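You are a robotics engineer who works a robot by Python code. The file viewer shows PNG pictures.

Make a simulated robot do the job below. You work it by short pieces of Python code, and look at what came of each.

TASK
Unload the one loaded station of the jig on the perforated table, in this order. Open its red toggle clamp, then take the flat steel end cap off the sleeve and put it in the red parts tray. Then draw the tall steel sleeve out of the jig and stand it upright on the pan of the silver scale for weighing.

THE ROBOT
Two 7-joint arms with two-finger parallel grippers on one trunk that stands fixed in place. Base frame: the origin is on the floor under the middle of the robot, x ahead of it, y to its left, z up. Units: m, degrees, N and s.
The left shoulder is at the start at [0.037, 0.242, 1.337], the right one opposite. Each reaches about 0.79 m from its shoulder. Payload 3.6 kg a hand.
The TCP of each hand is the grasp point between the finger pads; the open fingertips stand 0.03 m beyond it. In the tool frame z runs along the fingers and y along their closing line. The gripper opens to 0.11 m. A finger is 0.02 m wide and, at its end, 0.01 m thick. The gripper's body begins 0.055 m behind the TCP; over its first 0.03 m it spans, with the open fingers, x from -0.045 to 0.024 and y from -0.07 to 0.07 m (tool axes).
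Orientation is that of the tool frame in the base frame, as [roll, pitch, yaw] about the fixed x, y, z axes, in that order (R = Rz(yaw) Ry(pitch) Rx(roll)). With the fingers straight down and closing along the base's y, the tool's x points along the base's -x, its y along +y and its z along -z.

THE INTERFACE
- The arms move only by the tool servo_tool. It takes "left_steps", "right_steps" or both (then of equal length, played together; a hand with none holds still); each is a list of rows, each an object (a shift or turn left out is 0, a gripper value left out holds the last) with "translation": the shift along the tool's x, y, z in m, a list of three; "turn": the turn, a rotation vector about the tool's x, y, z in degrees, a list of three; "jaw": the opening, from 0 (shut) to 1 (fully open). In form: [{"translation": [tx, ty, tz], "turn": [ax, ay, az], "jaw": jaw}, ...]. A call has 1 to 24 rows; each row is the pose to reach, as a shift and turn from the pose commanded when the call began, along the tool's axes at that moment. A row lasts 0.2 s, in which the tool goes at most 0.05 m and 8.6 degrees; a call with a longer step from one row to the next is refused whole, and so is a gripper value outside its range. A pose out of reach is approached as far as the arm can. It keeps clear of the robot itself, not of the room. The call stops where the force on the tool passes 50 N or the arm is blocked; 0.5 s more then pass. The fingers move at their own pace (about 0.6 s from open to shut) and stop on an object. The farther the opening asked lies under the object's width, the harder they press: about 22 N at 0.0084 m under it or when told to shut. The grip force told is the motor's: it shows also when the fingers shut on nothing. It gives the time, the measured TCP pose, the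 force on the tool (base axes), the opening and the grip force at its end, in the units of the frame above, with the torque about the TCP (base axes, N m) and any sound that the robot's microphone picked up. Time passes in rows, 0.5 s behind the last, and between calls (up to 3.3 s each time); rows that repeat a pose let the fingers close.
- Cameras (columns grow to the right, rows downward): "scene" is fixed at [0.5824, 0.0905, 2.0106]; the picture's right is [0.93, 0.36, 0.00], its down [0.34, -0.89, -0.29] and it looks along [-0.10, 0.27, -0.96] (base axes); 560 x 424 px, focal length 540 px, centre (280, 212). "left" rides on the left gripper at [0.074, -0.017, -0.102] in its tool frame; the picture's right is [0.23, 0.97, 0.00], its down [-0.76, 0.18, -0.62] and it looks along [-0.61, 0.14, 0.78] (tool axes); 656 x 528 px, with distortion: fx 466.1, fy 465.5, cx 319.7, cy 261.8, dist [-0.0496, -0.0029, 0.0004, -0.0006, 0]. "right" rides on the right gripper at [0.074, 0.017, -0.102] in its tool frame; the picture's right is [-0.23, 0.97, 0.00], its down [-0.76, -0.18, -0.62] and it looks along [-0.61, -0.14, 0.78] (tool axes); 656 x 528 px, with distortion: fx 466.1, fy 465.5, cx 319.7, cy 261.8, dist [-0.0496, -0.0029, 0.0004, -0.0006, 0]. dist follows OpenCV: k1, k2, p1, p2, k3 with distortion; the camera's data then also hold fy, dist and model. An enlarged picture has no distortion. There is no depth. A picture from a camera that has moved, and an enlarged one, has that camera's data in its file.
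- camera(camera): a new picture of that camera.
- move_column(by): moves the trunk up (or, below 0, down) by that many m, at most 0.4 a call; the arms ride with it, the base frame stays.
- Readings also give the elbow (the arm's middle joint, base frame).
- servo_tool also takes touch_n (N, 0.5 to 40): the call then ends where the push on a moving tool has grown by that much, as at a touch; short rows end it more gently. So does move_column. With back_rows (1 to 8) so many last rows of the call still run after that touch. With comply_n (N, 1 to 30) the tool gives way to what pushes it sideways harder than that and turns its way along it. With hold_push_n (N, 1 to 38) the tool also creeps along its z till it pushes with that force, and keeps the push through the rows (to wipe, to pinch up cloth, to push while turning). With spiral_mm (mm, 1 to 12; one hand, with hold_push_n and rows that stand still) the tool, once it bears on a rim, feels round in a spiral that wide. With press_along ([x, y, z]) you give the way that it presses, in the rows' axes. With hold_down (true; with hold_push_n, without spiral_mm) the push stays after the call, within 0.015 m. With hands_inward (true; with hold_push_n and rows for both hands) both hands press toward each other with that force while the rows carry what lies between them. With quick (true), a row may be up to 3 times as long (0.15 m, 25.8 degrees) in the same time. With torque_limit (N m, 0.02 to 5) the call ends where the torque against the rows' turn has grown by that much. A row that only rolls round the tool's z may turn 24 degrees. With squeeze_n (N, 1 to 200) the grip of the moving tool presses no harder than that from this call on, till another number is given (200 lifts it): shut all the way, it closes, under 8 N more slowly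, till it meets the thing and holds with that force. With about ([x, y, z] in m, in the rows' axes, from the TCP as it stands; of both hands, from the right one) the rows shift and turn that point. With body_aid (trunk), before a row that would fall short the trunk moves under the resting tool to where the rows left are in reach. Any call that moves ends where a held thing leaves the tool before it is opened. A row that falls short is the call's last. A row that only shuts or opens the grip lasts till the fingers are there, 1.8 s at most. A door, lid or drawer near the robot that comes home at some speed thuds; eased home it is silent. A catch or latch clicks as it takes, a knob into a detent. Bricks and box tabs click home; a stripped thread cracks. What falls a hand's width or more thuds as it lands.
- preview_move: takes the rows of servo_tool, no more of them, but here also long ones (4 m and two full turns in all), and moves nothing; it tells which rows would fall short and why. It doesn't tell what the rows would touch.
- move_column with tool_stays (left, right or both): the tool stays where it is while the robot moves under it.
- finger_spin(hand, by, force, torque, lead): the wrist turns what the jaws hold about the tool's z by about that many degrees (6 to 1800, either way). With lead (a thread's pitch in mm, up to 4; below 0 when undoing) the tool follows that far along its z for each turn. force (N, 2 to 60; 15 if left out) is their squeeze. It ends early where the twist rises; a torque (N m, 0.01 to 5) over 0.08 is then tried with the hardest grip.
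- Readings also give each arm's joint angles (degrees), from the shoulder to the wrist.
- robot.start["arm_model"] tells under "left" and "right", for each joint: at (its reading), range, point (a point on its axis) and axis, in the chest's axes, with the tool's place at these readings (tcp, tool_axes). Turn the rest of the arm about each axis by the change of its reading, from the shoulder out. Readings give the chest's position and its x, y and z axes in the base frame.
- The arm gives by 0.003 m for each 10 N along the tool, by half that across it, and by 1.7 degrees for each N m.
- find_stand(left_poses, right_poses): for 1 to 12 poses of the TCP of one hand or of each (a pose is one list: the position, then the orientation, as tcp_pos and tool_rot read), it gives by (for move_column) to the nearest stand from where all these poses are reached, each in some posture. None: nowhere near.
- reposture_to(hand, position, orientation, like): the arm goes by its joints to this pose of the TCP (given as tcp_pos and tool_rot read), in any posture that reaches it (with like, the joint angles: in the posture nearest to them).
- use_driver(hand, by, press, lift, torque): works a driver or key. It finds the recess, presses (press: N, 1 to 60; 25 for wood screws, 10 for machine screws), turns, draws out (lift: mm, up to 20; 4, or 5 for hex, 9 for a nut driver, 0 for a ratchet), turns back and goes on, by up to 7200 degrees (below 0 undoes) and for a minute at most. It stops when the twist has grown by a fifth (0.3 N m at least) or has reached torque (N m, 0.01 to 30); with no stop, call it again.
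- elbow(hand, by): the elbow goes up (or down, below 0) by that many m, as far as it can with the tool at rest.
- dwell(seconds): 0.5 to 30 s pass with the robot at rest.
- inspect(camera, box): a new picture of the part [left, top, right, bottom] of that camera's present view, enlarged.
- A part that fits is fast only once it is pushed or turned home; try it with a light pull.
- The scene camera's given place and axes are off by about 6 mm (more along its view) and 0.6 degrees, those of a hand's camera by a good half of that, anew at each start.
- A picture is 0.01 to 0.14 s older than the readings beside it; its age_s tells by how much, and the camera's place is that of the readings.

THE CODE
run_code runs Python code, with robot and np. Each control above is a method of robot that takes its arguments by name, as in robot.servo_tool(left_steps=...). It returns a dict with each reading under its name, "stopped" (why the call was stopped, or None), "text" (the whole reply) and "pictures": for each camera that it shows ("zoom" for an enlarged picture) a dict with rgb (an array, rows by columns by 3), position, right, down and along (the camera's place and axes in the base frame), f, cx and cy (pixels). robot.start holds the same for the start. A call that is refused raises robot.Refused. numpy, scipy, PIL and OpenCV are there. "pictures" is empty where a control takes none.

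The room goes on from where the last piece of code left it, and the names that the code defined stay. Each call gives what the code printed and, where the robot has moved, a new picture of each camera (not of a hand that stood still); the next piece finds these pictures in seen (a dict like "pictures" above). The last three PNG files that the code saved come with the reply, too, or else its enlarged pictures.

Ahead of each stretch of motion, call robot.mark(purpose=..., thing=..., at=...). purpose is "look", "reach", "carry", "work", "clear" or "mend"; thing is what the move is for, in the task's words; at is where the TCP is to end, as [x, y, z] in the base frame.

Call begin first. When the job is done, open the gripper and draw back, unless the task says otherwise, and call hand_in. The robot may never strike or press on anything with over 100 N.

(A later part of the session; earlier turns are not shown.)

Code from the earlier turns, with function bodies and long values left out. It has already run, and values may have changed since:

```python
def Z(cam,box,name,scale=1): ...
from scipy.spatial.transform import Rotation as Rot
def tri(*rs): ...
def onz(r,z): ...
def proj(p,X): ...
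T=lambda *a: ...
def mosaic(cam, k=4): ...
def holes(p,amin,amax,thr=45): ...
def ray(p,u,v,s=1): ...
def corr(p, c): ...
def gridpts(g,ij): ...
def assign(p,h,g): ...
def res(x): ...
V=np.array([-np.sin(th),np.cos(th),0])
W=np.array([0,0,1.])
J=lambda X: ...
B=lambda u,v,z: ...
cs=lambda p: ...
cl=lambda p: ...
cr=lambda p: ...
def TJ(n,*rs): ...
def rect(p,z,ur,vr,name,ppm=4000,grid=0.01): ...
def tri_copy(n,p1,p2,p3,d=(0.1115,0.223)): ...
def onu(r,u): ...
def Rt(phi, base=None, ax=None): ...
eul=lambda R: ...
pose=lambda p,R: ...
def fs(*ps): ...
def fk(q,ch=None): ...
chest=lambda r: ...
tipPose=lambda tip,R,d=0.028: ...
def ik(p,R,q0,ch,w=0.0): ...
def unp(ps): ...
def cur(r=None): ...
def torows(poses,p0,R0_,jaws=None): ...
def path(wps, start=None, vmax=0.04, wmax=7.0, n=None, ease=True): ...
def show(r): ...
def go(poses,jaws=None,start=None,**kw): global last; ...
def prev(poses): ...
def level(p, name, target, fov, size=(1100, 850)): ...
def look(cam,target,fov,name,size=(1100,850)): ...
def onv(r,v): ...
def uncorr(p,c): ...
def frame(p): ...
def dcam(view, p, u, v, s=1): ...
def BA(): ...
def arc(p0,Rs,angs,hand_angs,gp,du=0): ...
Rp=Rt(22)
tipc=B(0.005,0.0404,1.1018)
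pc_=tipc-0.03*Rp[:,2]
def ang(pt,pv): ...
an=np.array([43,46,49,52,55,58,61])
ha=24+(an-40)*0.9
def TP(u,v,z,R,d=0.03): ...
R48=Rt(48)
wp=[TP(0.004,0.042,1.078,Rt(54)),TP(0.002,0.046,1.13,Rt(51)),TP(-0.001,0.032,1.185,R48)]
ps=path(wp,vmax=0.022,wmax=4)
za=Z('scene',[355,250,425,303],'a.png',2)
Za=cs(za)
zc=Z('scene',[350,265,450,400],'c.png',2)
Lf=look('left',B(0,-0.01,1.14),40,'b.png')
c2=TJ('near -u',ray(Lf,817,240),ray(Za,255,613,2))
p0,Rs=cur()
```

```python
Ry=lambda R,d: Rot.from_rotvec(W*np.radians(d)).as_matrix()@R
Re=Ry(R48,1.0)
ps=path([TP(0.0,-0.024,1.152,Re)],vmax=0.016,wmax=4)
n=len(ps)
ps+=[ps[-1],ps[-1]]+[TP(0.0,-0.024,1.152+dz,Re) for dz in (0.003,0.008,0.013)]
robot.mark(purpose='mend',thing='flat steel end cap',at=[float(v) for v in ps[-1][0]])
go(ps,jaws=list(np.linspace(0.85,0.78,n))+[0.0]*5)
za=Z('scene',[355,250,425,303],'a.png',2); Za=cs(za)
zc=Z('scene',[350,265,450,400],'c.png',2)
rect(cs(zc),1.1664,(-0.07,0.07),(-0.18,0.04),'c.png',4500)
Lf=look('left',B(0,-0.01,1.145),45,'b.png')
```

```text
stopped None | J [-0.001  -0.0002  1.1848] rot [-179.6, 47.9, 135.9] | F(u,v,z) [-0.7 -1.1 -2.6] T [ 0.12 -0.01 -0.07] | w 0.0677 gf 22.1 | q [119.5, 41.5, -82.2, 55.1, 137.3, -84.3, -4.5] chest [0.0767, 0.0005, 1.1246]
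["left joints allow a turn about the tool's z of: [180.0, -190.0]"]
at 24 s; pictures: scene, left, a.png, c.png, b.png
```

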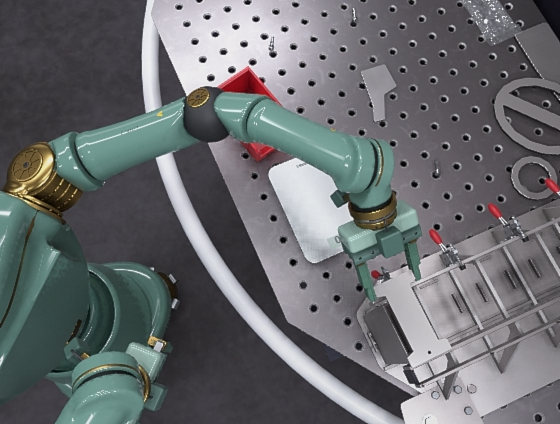

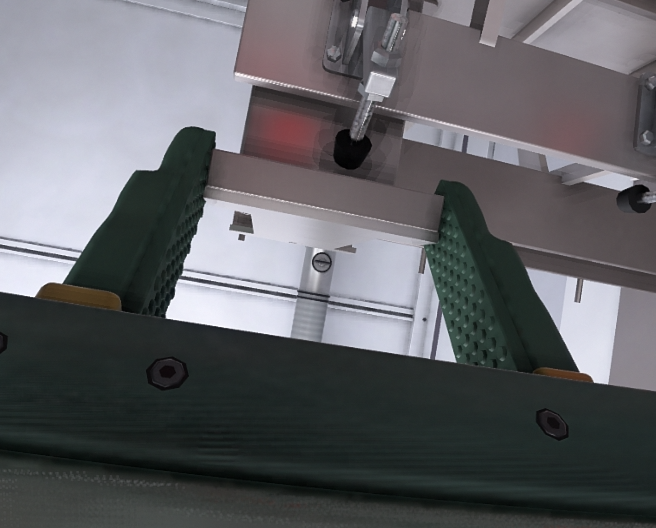

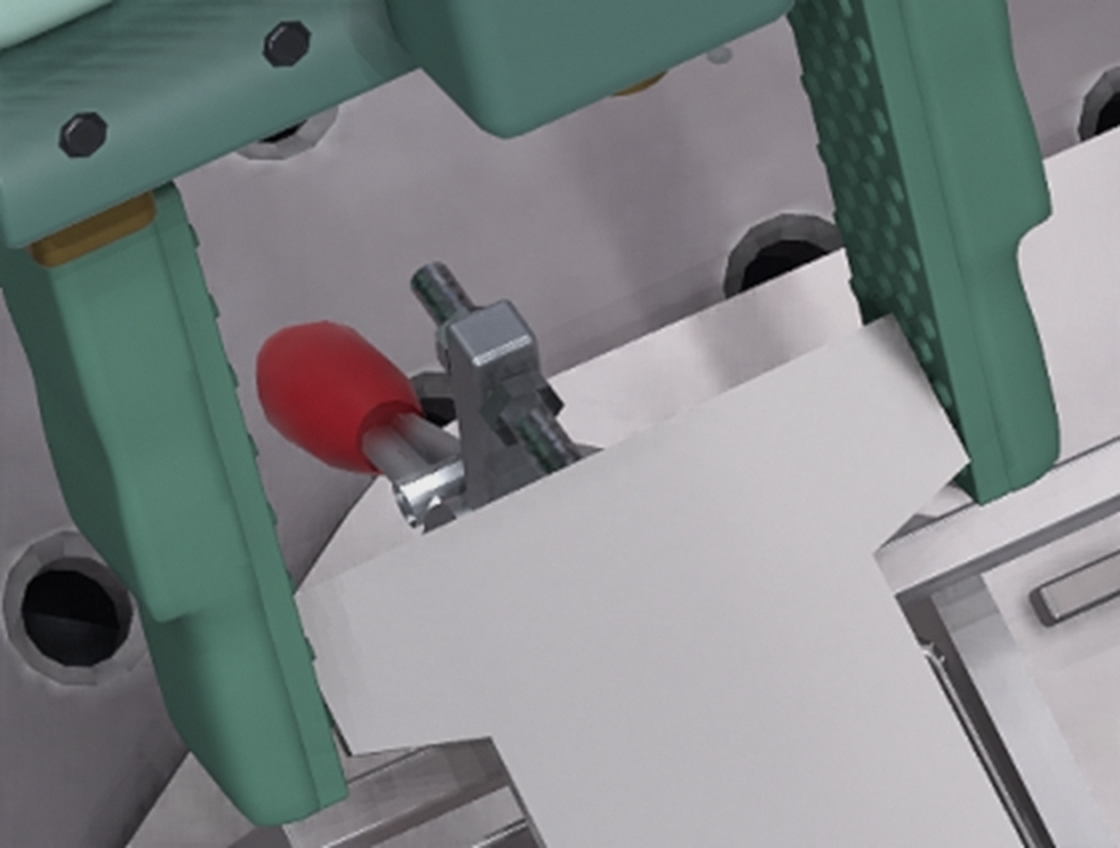

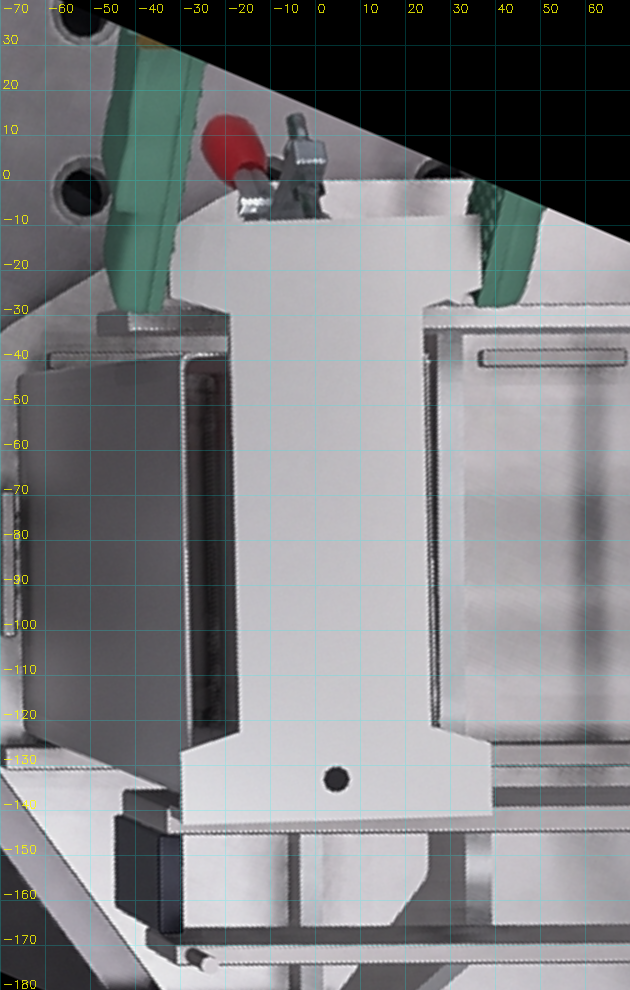

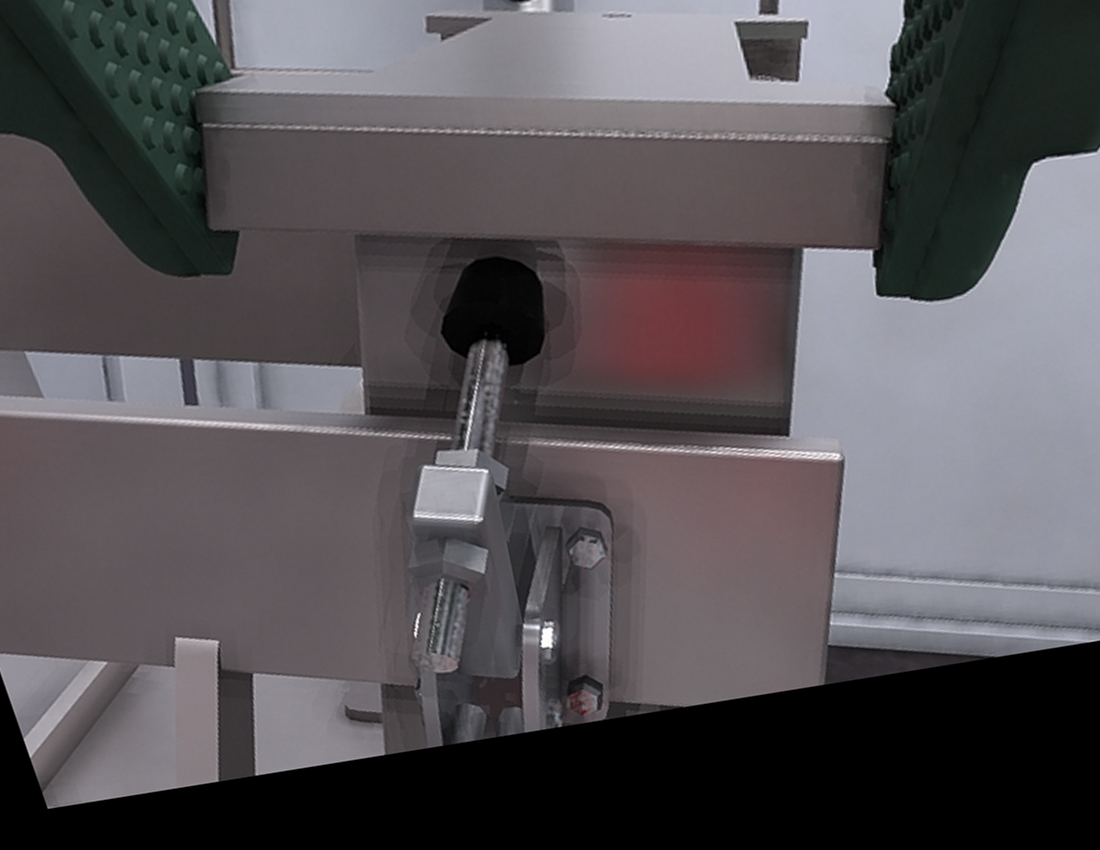

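```python
p0,Rs=cur(); j0=J(p0)
pts=[(0,-0.008,0.001),(0,-0.017,0.001),(0,-0.021,-0.001),(0,-0.021,-0.006),(0,-0.021,-0.010),(0,-0.021,-0.013)]
ps=[(B(*(j0+np.array(d))),Rs) for d in pts]
robot.mark(purpose='mend',thing='flat steel end cap',at=[float(v) for v in ps[-1][0]])
go(ps,touch_n=5)
zc=Z('scene',[350,265,450,400],'c.png',2)
rect(cs(zc),1.1664,(-0.07,0.07),(-0.18,0.04),'c.png',4500)
Lf=look('left',B(0,-0.02,1.145),45,'b.png')
```

```text
stopped None | J [-0.0027 -0.0198  1.172 ] rot [-179.7, 48.1, 136.1] | F(u,v,z) [0.4 0.  0.6] T [-0.17 -0.    0.07] | w 0.0677 gf 21.6 | q [117.6, 39.0, -81.8, 53.7, 135.1, -81.4, -5.2] chest [0.0767, 0.0013, 1.1241]
["left joints allow a turn about the tool's z of: [170.0, -190.0]"]
at 26 s; pictures: scene, left, c.png, b.png
```

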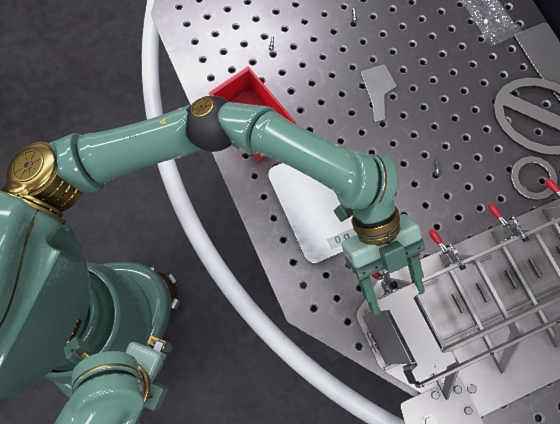

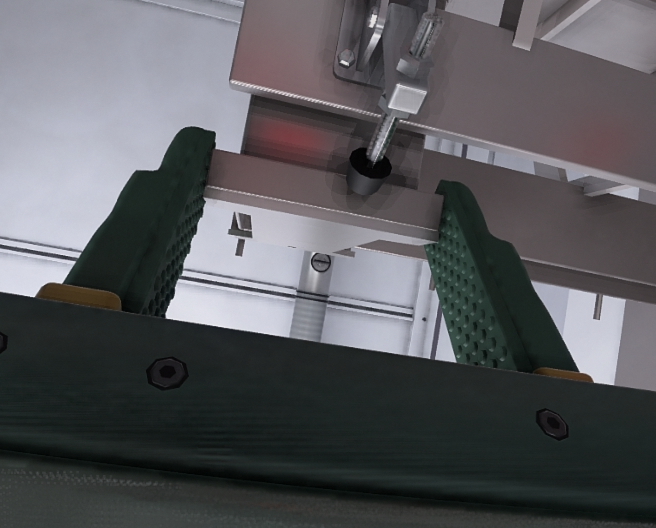

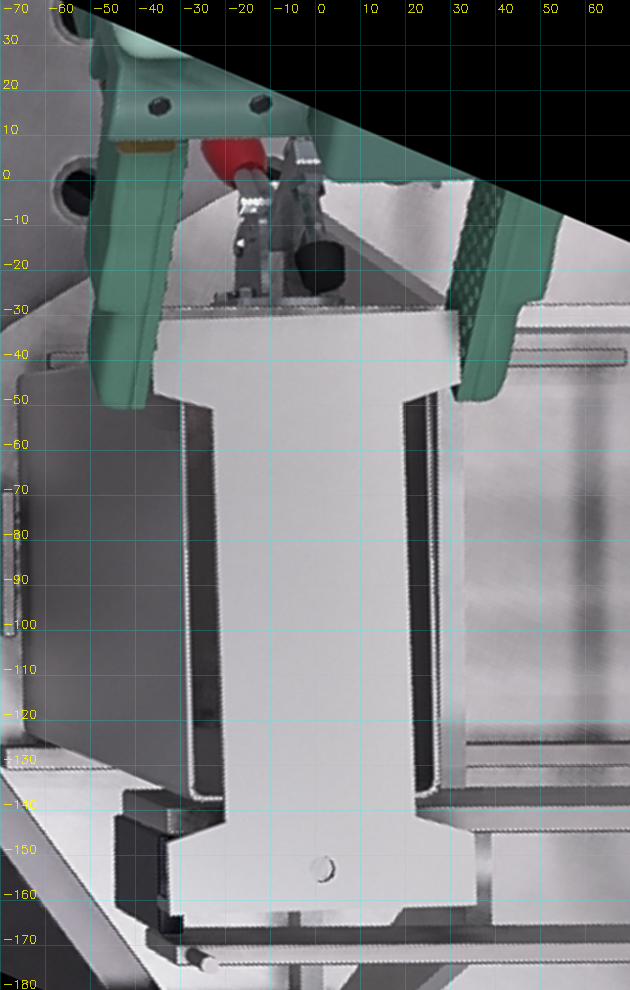

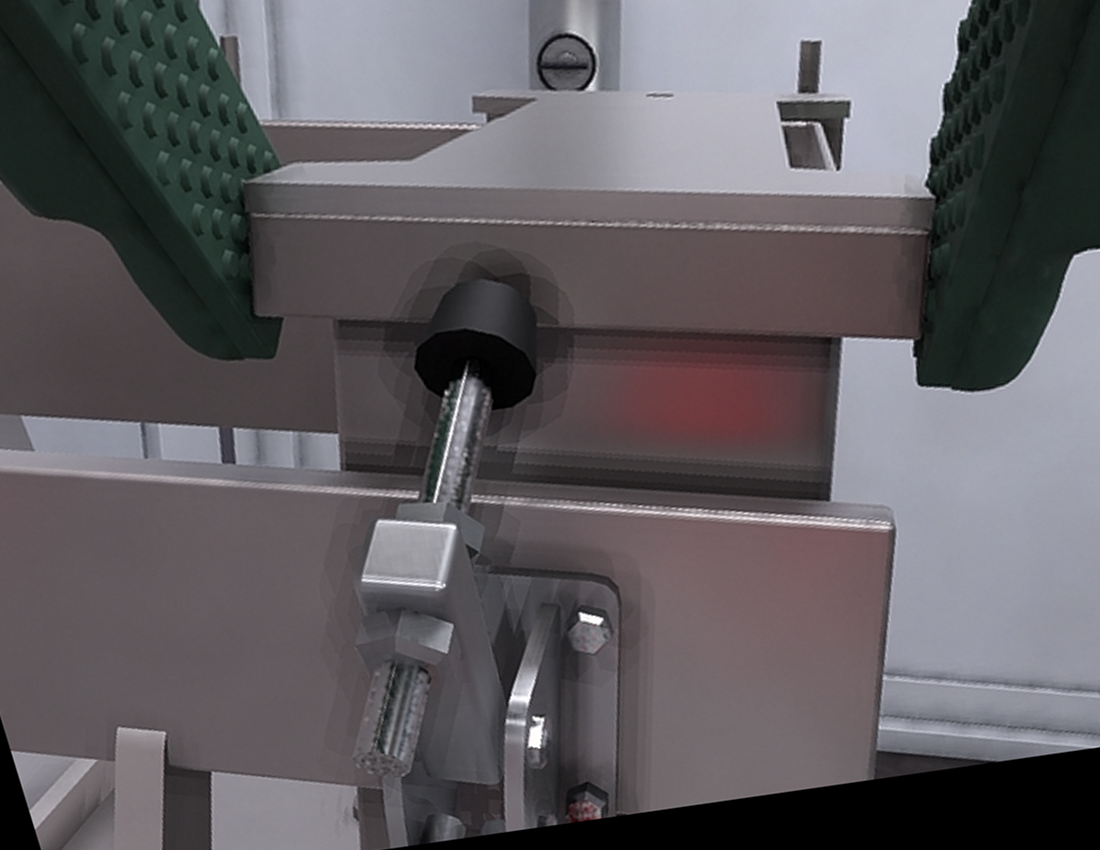

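```python
p0,Rs=cur()
a0=arc(pc_,Rp,[36],[28],tipc)[0]
wp=[TP(-0.002,-0.005,1.178,Rs),TP(0.002,0.042,1.155,Rt(49)),TP(0.005,0.046,1.10,Rt(50)),(a0[0]+0.004*V,a0[1])]
ps=[(p0,Rs)]+path(wp,vmax=0.026,wmax=4); prev(ps)
tipv=[J(p+0.03*R[:,2]) for p,R in ps]; 
jw=[0.8 if t[1]<0.0 and t[2]>1.14 else (0.5 if t[1]<0.03 and t[2]>1.14 else 0.0) for t in tipv]
print(np.c_[tipv,jw])
robot.mark(purpose='reach',thing='red toggle clamp',at=[float(v) for v in ps[-1][0]])
go(ps,jaws=jw)
an=np.arange(42,86,4.0); ha=np.minimum(28+(an-36)*0.7,50)
ps=arc(pc_,Rp,an,ha,tipc)
robot.mark(purpose='work',thing='red toggle clamp',at=[float(v) for v in ps[-1][0]])
go(ps,touch_n=9)
za=Z('scene',[355,250,425,303],'a.png',2); Za=cs(za)
Lf=look('left',B(0,-0.01,1.09),45,'b.png')
```

```text
10 every row is in reach
[[-0.0022 -0.0421  1.152   0.8   ]
 [-0.0024 -0.0365  1.159   0.8   ]
 [-0.0025 -0.0194  1.1739  0.8   ]
 [-0.0016  0.0032  1.1771  0.5   ]
 [ 0.0003  0.0311  1.1663  0.    ]
 [ 0.0026  0.0429  1.1502  0.    ]
 [ 0.0044  0.0453  1.1245  0.    ]
 [ 0.005   0.0458  1.0975  0.    ]
 [ 0.0051  0.0368  1.0785  0.    ]
 [ 0.005   0.0323  1.0723  0.    ]]
stopped None | J [0.0053 0.0536 1.0929] rot [-179.7, 49.8, 134.5] | F(u,v,z) [0.3 0.6 1. ] T [-0.01 -0.05  0.05] | w 0.0001 gf 17.6 | q [109.3, 57.2, -82.0, 73.7, 134.6, -71.6, -12.5] chest [0.0755, -0.0001, 1.1207]
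["left joints allow a turn about the tool's z of: [170.0, -200.0]"]
stopped stopped in row 10 (left hand): the force on the tool changed by as much as was asked; the commanded pose now lies on the row's line, as far along as the tool got | J [0.0067 0.0365 1.0667] rot [179.7, 72.0, 134.6] | F(u,v,z) [-0.4  5.   0.4] T [-0.01 -0.04 -0.04] | w 0.0001 gf 17.5 | q [90.6, 61.3, -71.2, 79.3, 142.0, -44.0, -39.2] chest [0.0761, -0.0008, 1.1216]
["left joints allow a turn about the tool's z of: [150.0, -220.0]", "stopped in row 10 (left hand): the force on the tool changed by as much as was asked; the commanded pose now lies on the row's line, as far along as the tool got"]
at 31 s; pictures: scene, left, a.png, b.png
```

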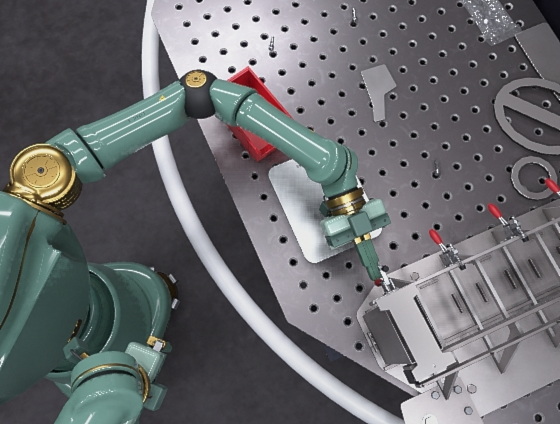

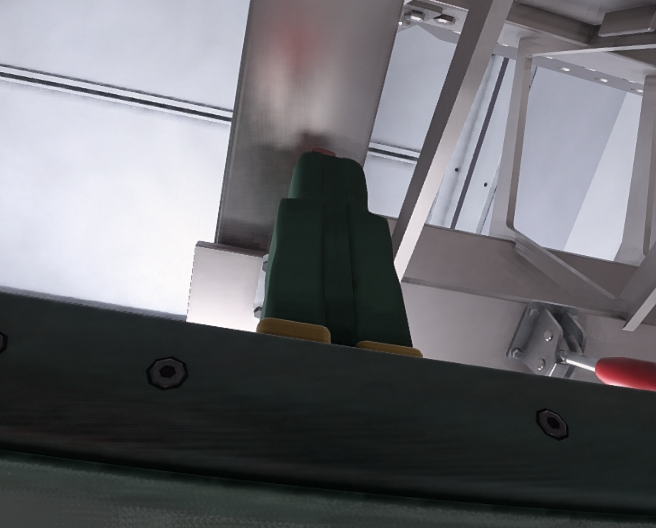

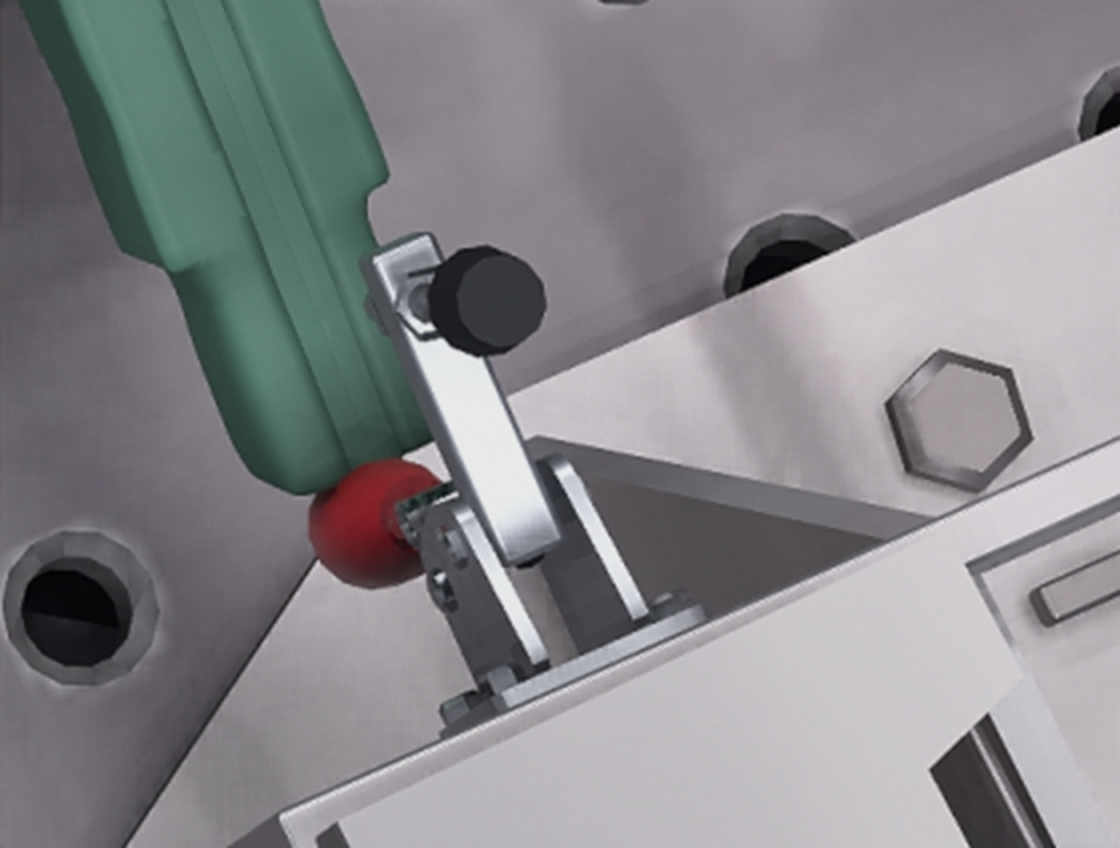

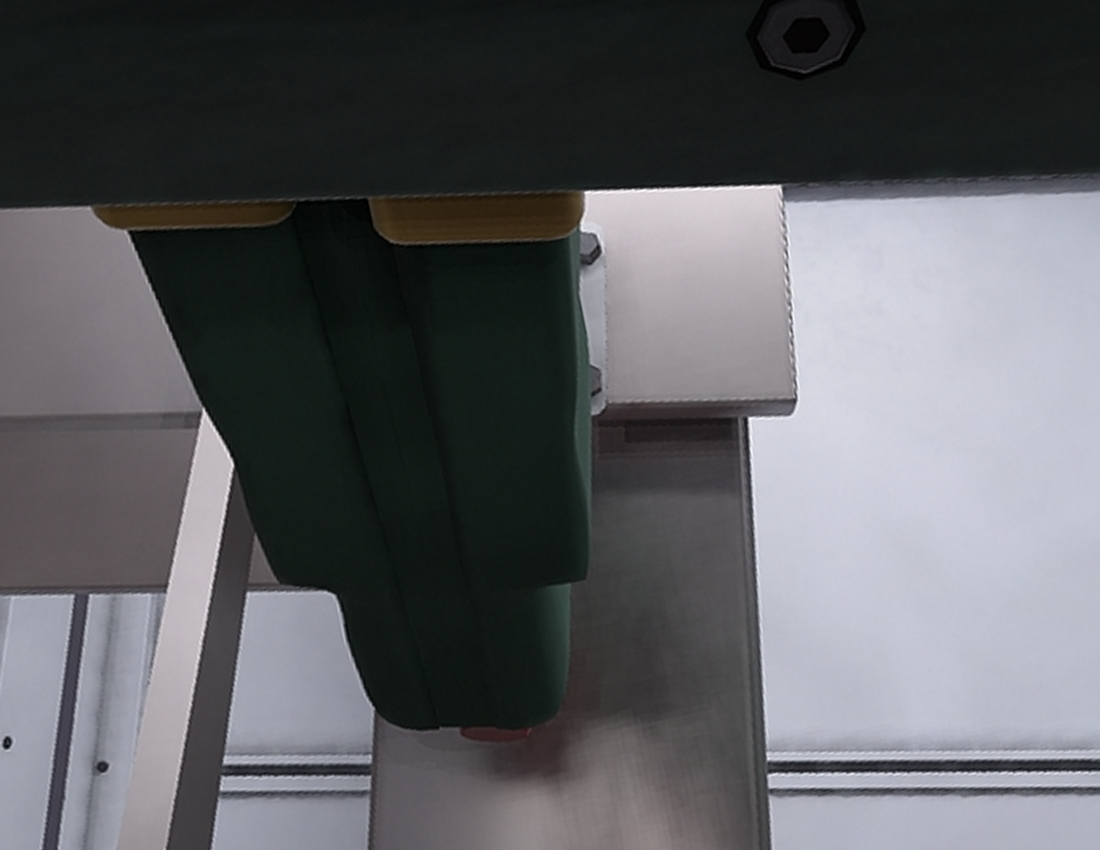

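```python
zc=Z('scene',[350,265,450,400],'c.png',2)
rect(cs(zc),1.1664,(-0.07,0.07),(-0.18,0.04),'c.png',4500)
def KP(u,v,z,R): return (B(u,v,z)-R@np.array([0.0095,0,0.03]),R)
Rk=Ry(Rt(52),1.7)
wp=[TP(0.006,0.045,1.072,Rt(68)),TP(0.003,0.052,1.15,Rt(60)),TP(0.001,0.015,1.198,Ry(Rt(55),1)),KP(0.0005,-0.085,1.182,Rk)]
ps=path(wp,vmax=0.035,wmax=5); prev(ps+[KP(0.0005,-0.095,1.163,Rk),KP(0.0005,-0.095,1.185,Rk)])
print(np.array([J(p+R@np.array([0.0095,0,0.03])) for p,R in ps]))
robot.mark(purpose='reach',thing='flat steel end cap',at=[float(v) for v in KP(0.0005,-0.095,1.163,Rk)[0]])
go(ps,jaws=[0,0]+list(np.linspace(0.1,0.44,len(ps)-4))+[0.44,0.44])
zd=Z('scene',[365,285,445,375],'a.png',2)
Lg=look('left',B(0,-0.08,1.168),32,'b.png')
```

```text
13 every row is in reach
[[ 0.0068  0.0203  1.0501]
 [ 0.0065  0.0442  1.0584]
 [ 0.0046  0.0519  1.0806]
 [ 0.0033  0.0553  1.1161]
 [ 0.0029  0.0561  1.1487]
 [ 0.0018  0.0378  1.1807]
 [ 0.0006  0.0124  1.1901]
 [ 0.0001 -0.0161  1.1891]
 [ 0.0002 -0.0496  1.1867]
 [ 0.0004 -0.0758  1.1834]
 [ 0.0005 -0.085   1.182 ]]
stopped None | J [-0.0033 -0.0693  1.2046] rot [180.0, 51.9, 136.0] | F(u,v,z) [ 0.6  0.  -0.6] T [0. 0. 0.] | w 0.0483 gf 0.0 | q [118.7, 26.9, -76.8, 36.4, 134.1, -83.1, -9.4] chest [0.0763, -0.0007, 1.1219]
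["left joints allow a turn about the tool's z of: [160.0, -190.0]"]
at 34 s; pictures: scene, left, c.png, a.png, b.png
```

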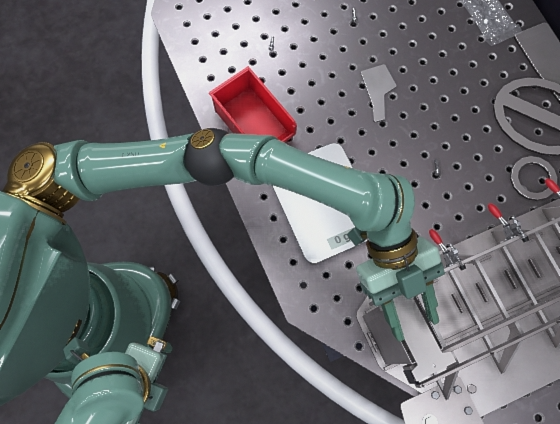

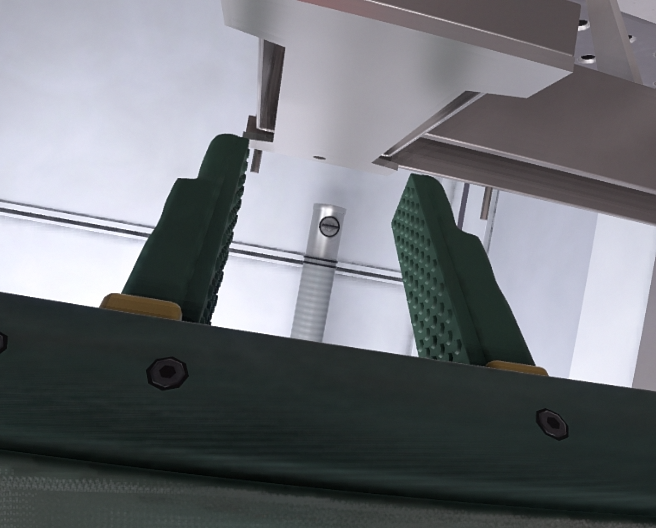

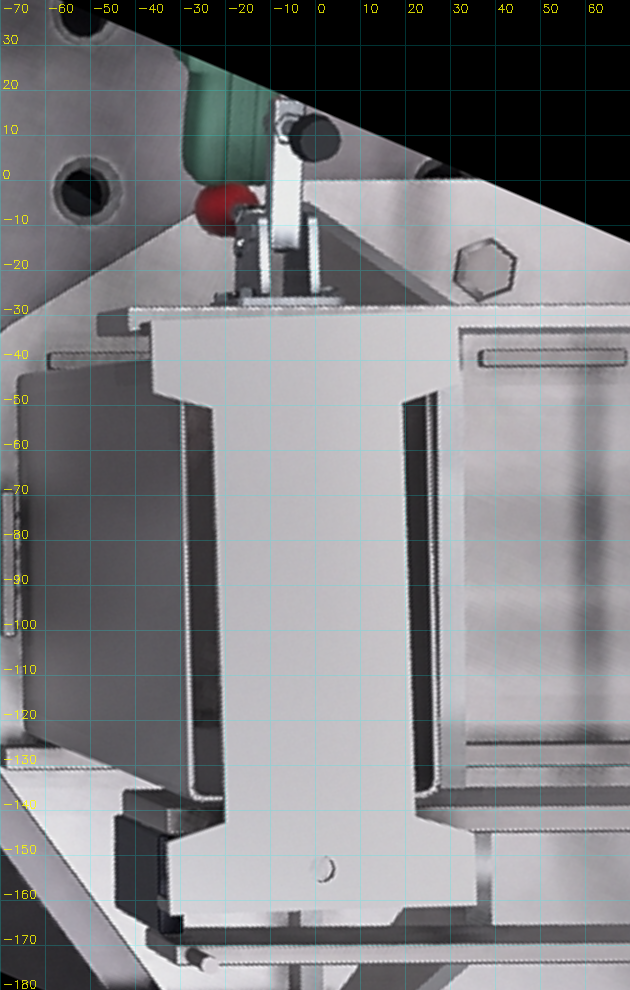

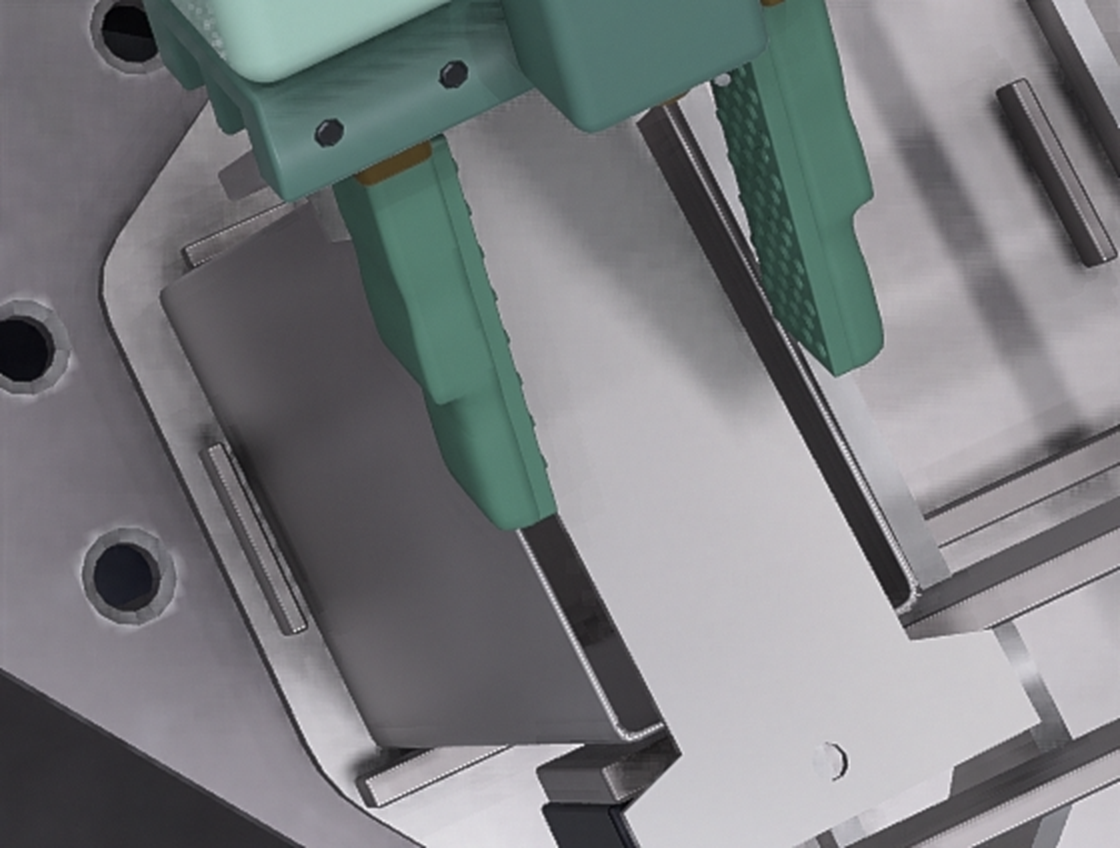

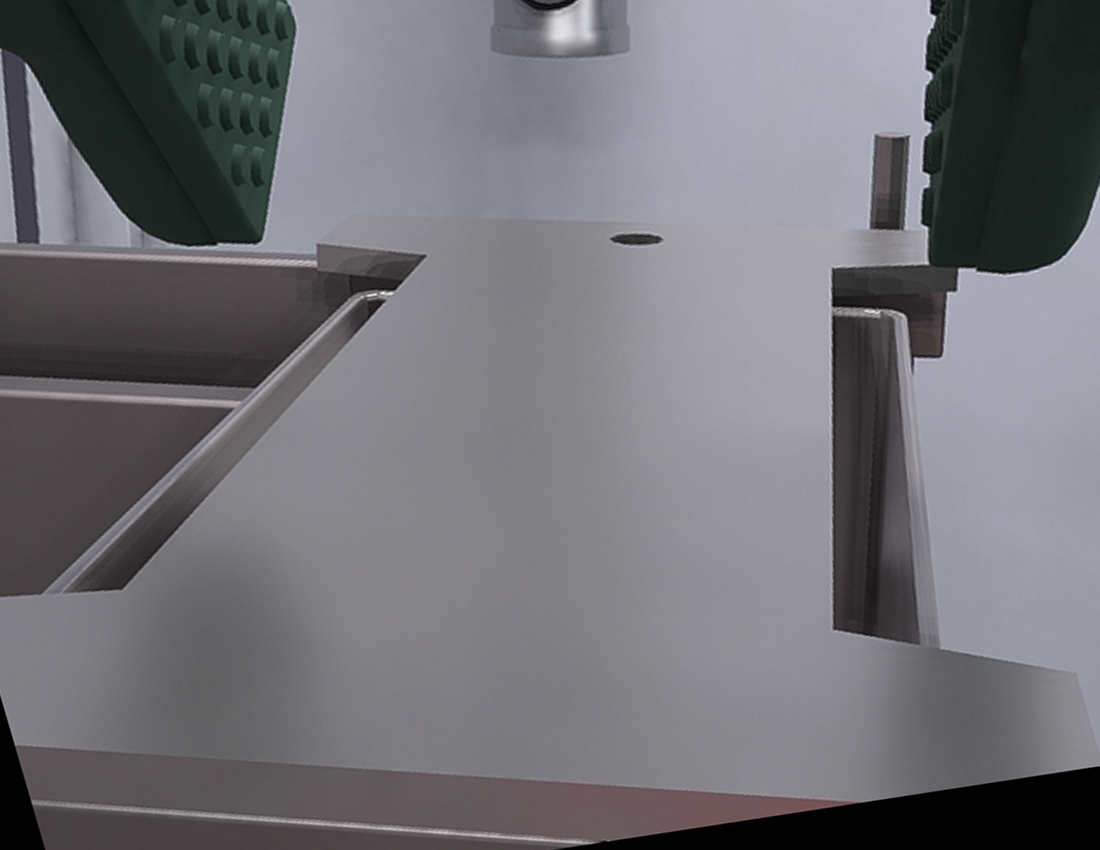

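```python
Zd=cs(zd); Zc=cs(zc)
wc=[J(onz(ray(Lg,*uv),1.1662)) for uv in ((426,255),(832,268),(123,589),(833,629))]
print(np.array(wc),np.mean(wc,0))
TJ('far +u',ray(Lg,426,255),ray(Zd,911,638,2)); TJ('far -u',ray(Lg,832,268),ray(Zd,681,754,2)); TJ('near +u',ray(Lg,123,589),ray(Zd,637,123,2))
p0,Rs=cur()
Kp=[p0+Rs@np.array([0.0095,s*(0.0483/2+0.001),0.03]) for s in (1,-1)]
print('pred',[J(k) for k in Kp],proj(Lg,np.array(Kp)))
print('seen',[onv(ray(Lg,*uv),J(Kp[0])[1]) for uv in ((262,242),(930,265))])
Kt=[p0+Rs@np.array([-0.0095,s*(0.0483/2+0.001),0.03]) for s in (1,-1)]
print([J(k) for k in Kt],[J(onz(ray(Zd,*uv,2),Kt[0][2])) for uv in ((836,376),(556,513))])
tr=Z('scene',[195,58,315,168],'a.png',2); TR=cs(tr)
```

```text
[[ 0.024  -0.1418  1.1662]
 [-0.0186 -0.143   1.1662]
 [ 0.0207 -0.049   1.1662]
 [-0.0216 -0.0502  1.1662]] [ 0.0011 -0.096   1.1662]
far +u [0.8155 0.2057 1.1663] J [ 0.0233 -0.1411  1.1663] [0.0006, 0.0006]
far -u [0.7863 0.1747 1.1661] J [-0.0192 -0.1427  1.1661] [0.0007, 0.0007]
near +u [0.749 0.269 1.166] J [ 0.0202 -0.0493  1.166 ] [0.0006, 0.0006]
pred [array([ 0.0223, -0.0863,  1.1786]), array([-0.028 , -0.0877,  1.1786])] [[277.3668 253.4046]
 [944.9645 275.1152]]
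seen [array([ 0.0235, -0.0863,  1.1794]), array([-0.0268, -0.0863,  1.1796])]
[array([ 0.0226, -0.0981,  1.1936]), array([-0.0277, -0.0994,  1.1936])] [array([ 0.0229, -0.0981,  1.1936]), array([-0.0278, -0.0996,  1.1936])]
at 34 s; pictures: a.png
```

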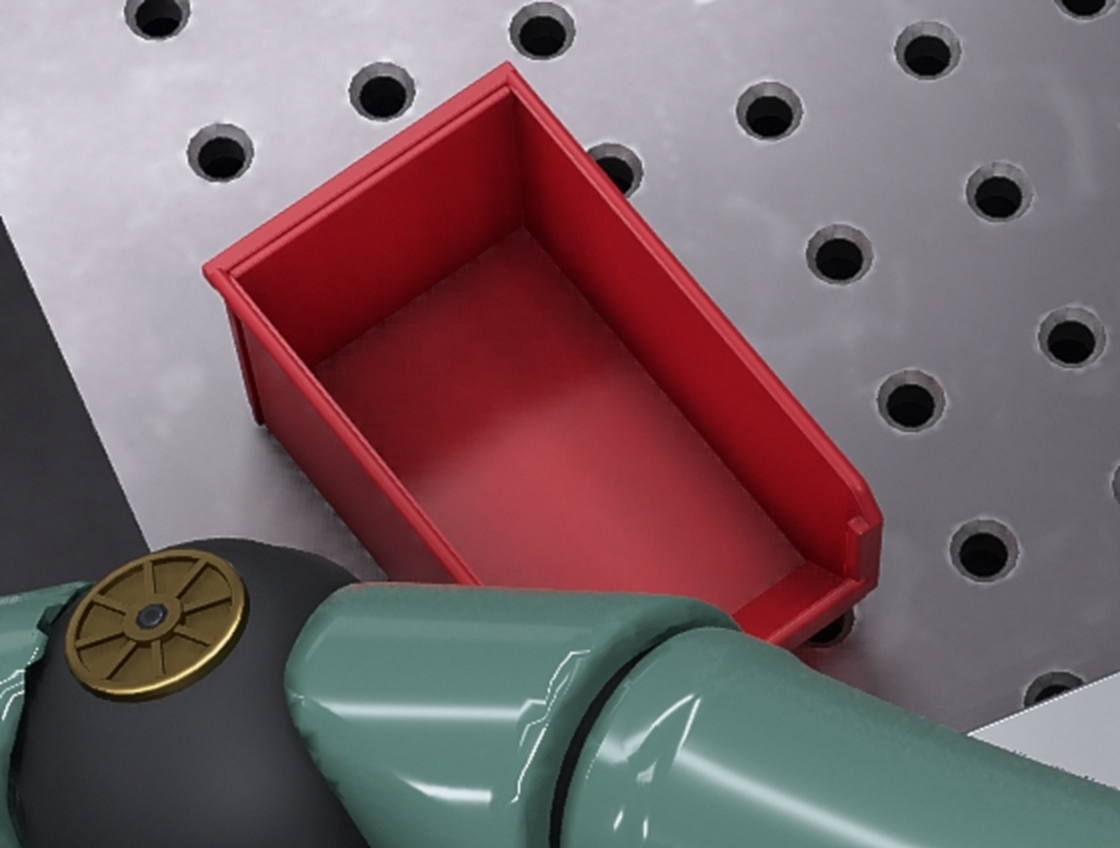

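```python
p0,Rs=cur()
ps=[KP(-0.0008,-0.092,1.174,Rs),KP(-0.0003,-0.095,1.170,Rs)]+[KP(-0.0003,-0.095,z,Rs) for z in (1.167,1.165,1.1635,1.162,1.1605,1.159)]
robot.mark(purpose='reach',thing='flat steel end cap',at=[float(v) for v in ps[-3][0]])
go(ps,touch_n=2.5)
p0,Rs=cur(); print('K',J(p0+Rs@np.array([0.0095,0,0.03])))
Lg=look('left',B(0,-0.095,1.166),30,'b.png')
zd=Z('scene',[365,285,445,375],'a.png',2)
```

```text
stopped stopped in row 8 (left hand): the force on the tool changed by as much as was asked; the commanded pose now lies on the row's line, as far along as the tool got | J [ 0.0023 -0.0768  1.1902] rot [179.8, 52.1, 136.1] | F(u,v,z) [ 0.1  0.1 -0.9] T [ 0.    0.   -0.01] | w 0.0483 gf 0.1 | q [117.1, 25.6, -76.1, 34.5, 133.2, -81.7, -11.5] chest [0.0763, -0.0008, 1.1218]
["left joints allow a turn about the tool's z of: [160.0, -190.0]", "stopped in row 8 (left hand): the force on the tool changed by as much as was asked; the commanded pose now lies on the row's line, as far along as the tool got"]
K [ 0.0029 -0.0947  1.1643]
at 36 s; pictures: scene, left, b.png, a.png
```

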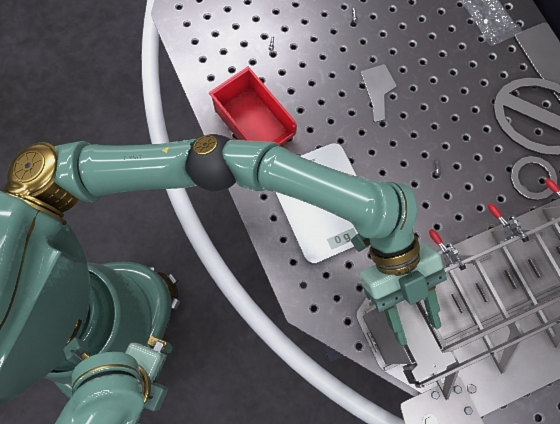

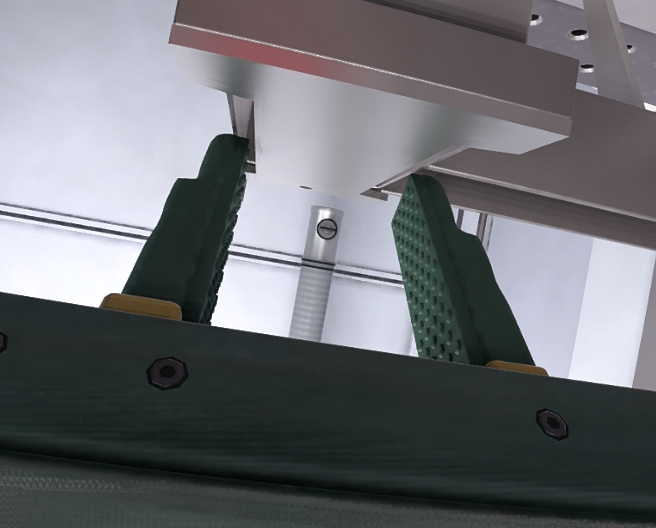

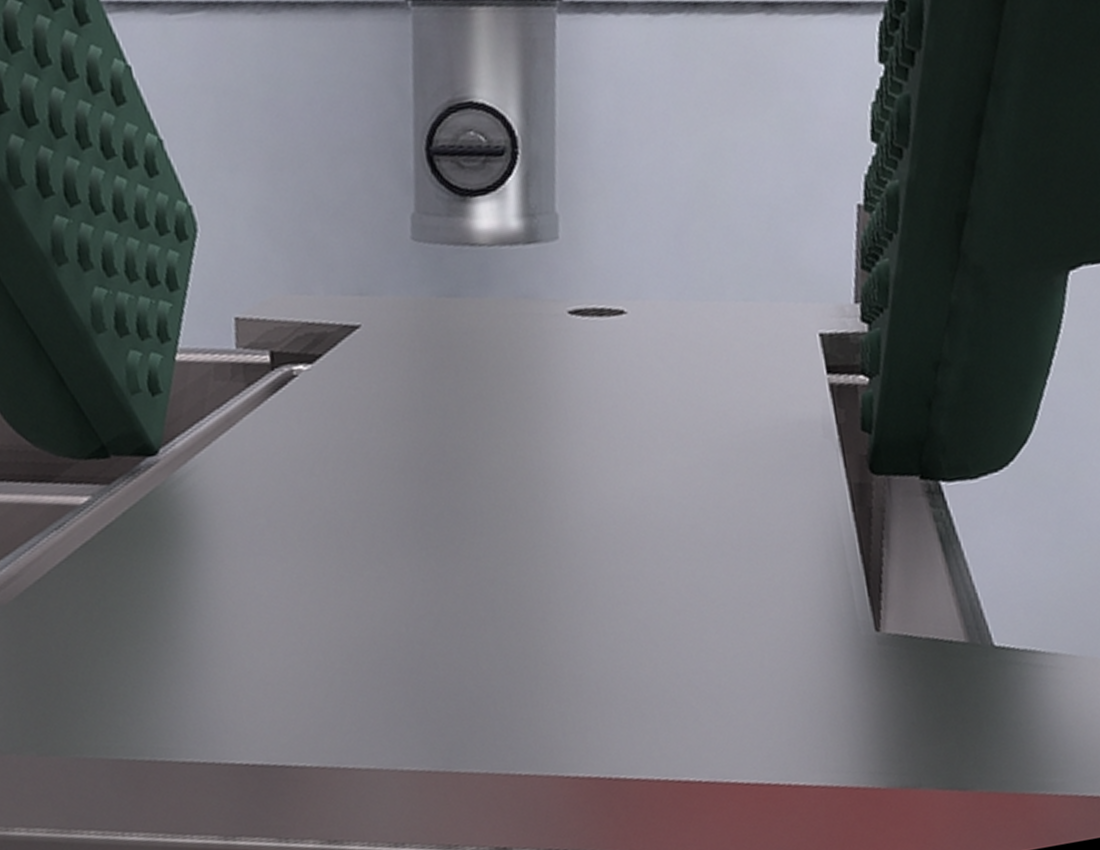

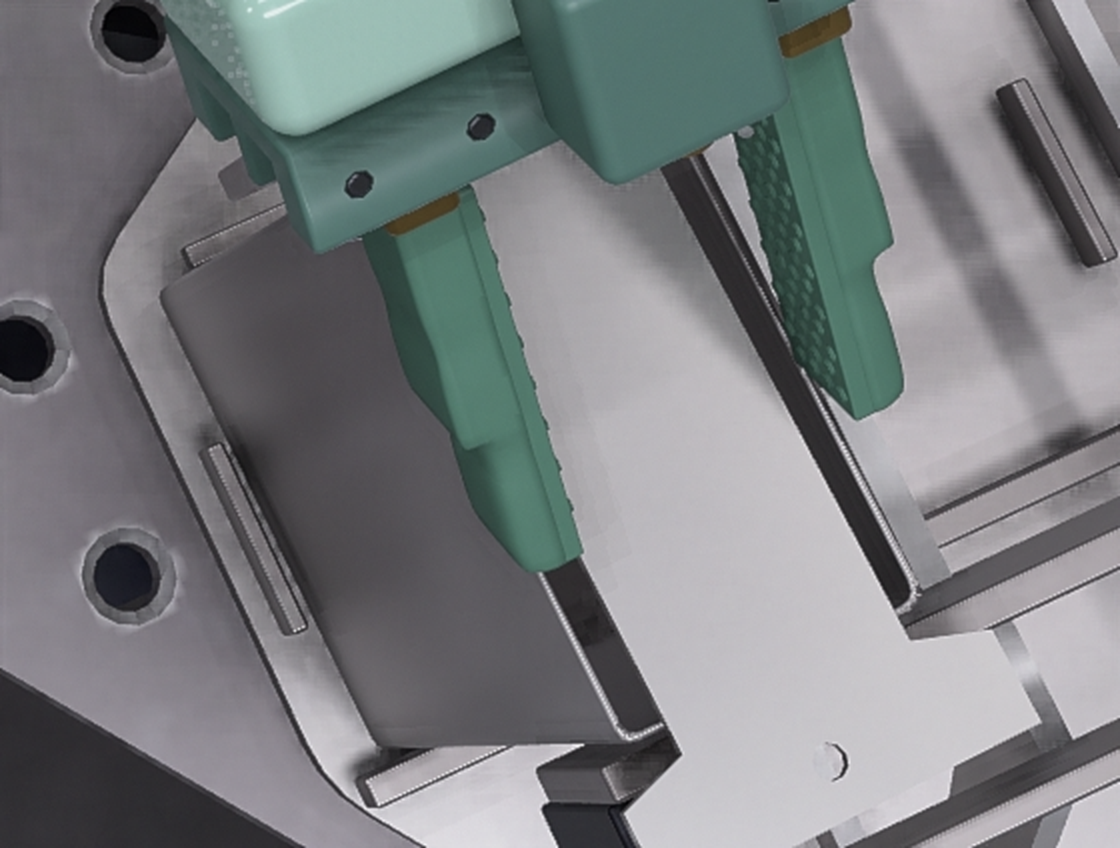

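```python
Zd=cs(zd)
f1=TJ('far +u',ray(Lg,360,325),ray(Zd,911,638,2)); f2=TJ('far -u',ray(Lg,820,333),ray(Zd,681,754,2)); n2=TJ('near -u',ray(Lg,878,632),ray(Zc,*((proj(Zc,B(-0.0227,-0.0505,1.1664))[0]-0.5)),1))
vK=J(p0+Rs@np.array([0.0095,0,0.03]))[1]
print('corners',onv(ray(Lg,157,455),vK+0.0007),onv(ray(Lg,870,473),vK-0.0007))
TJ('+u top corner',ray(Lg,197,230),ray(Zd,856,419,2))
print('pred',J(p0+Rs@np.array([-0.0095,0.0251,0.03])))
print('plate bottom at far ear',onv(ray(Lg,236,347),-0.1445),onv(ray(Lg,235,318),-0.1445))
Lh=look('left',B(-0.023,-0.095,1.165),10,'a.png'); Li=look('left',B(0.027,-0.095,1.165),10,'b.png')
```

```text
far +u [0.8156 0.2057 1.1654] J [ 0.0234 -0.1412  1.1654] [0.0005, 0.0005]
far -u [0.7865 0.1748 1.1652] J [-0.019  -0.1428  1.1652] [0.0007, 0.0007]
near -u [0.7197 0.2386 1.1654] J [-0.022  -0.0505  1.1654] [0.0005, 0.0005]
corners [ 0.0279 -0.094   1.1633] [-0.022  -0.0954  1.1631]
+u top corner [0.7941 0.2338 1.1778] J [ 0.0277 -0.106   1.1778] [0.0004, 0.0004]
pred [ 0.0283 -0.1056  1.1793]
plate bottom at far ear [ 0.0368 -0.1445  1.1626] [ 0.0368 -0.1445  1.1654]
at 36 s; pictures: a.png, b.png
```

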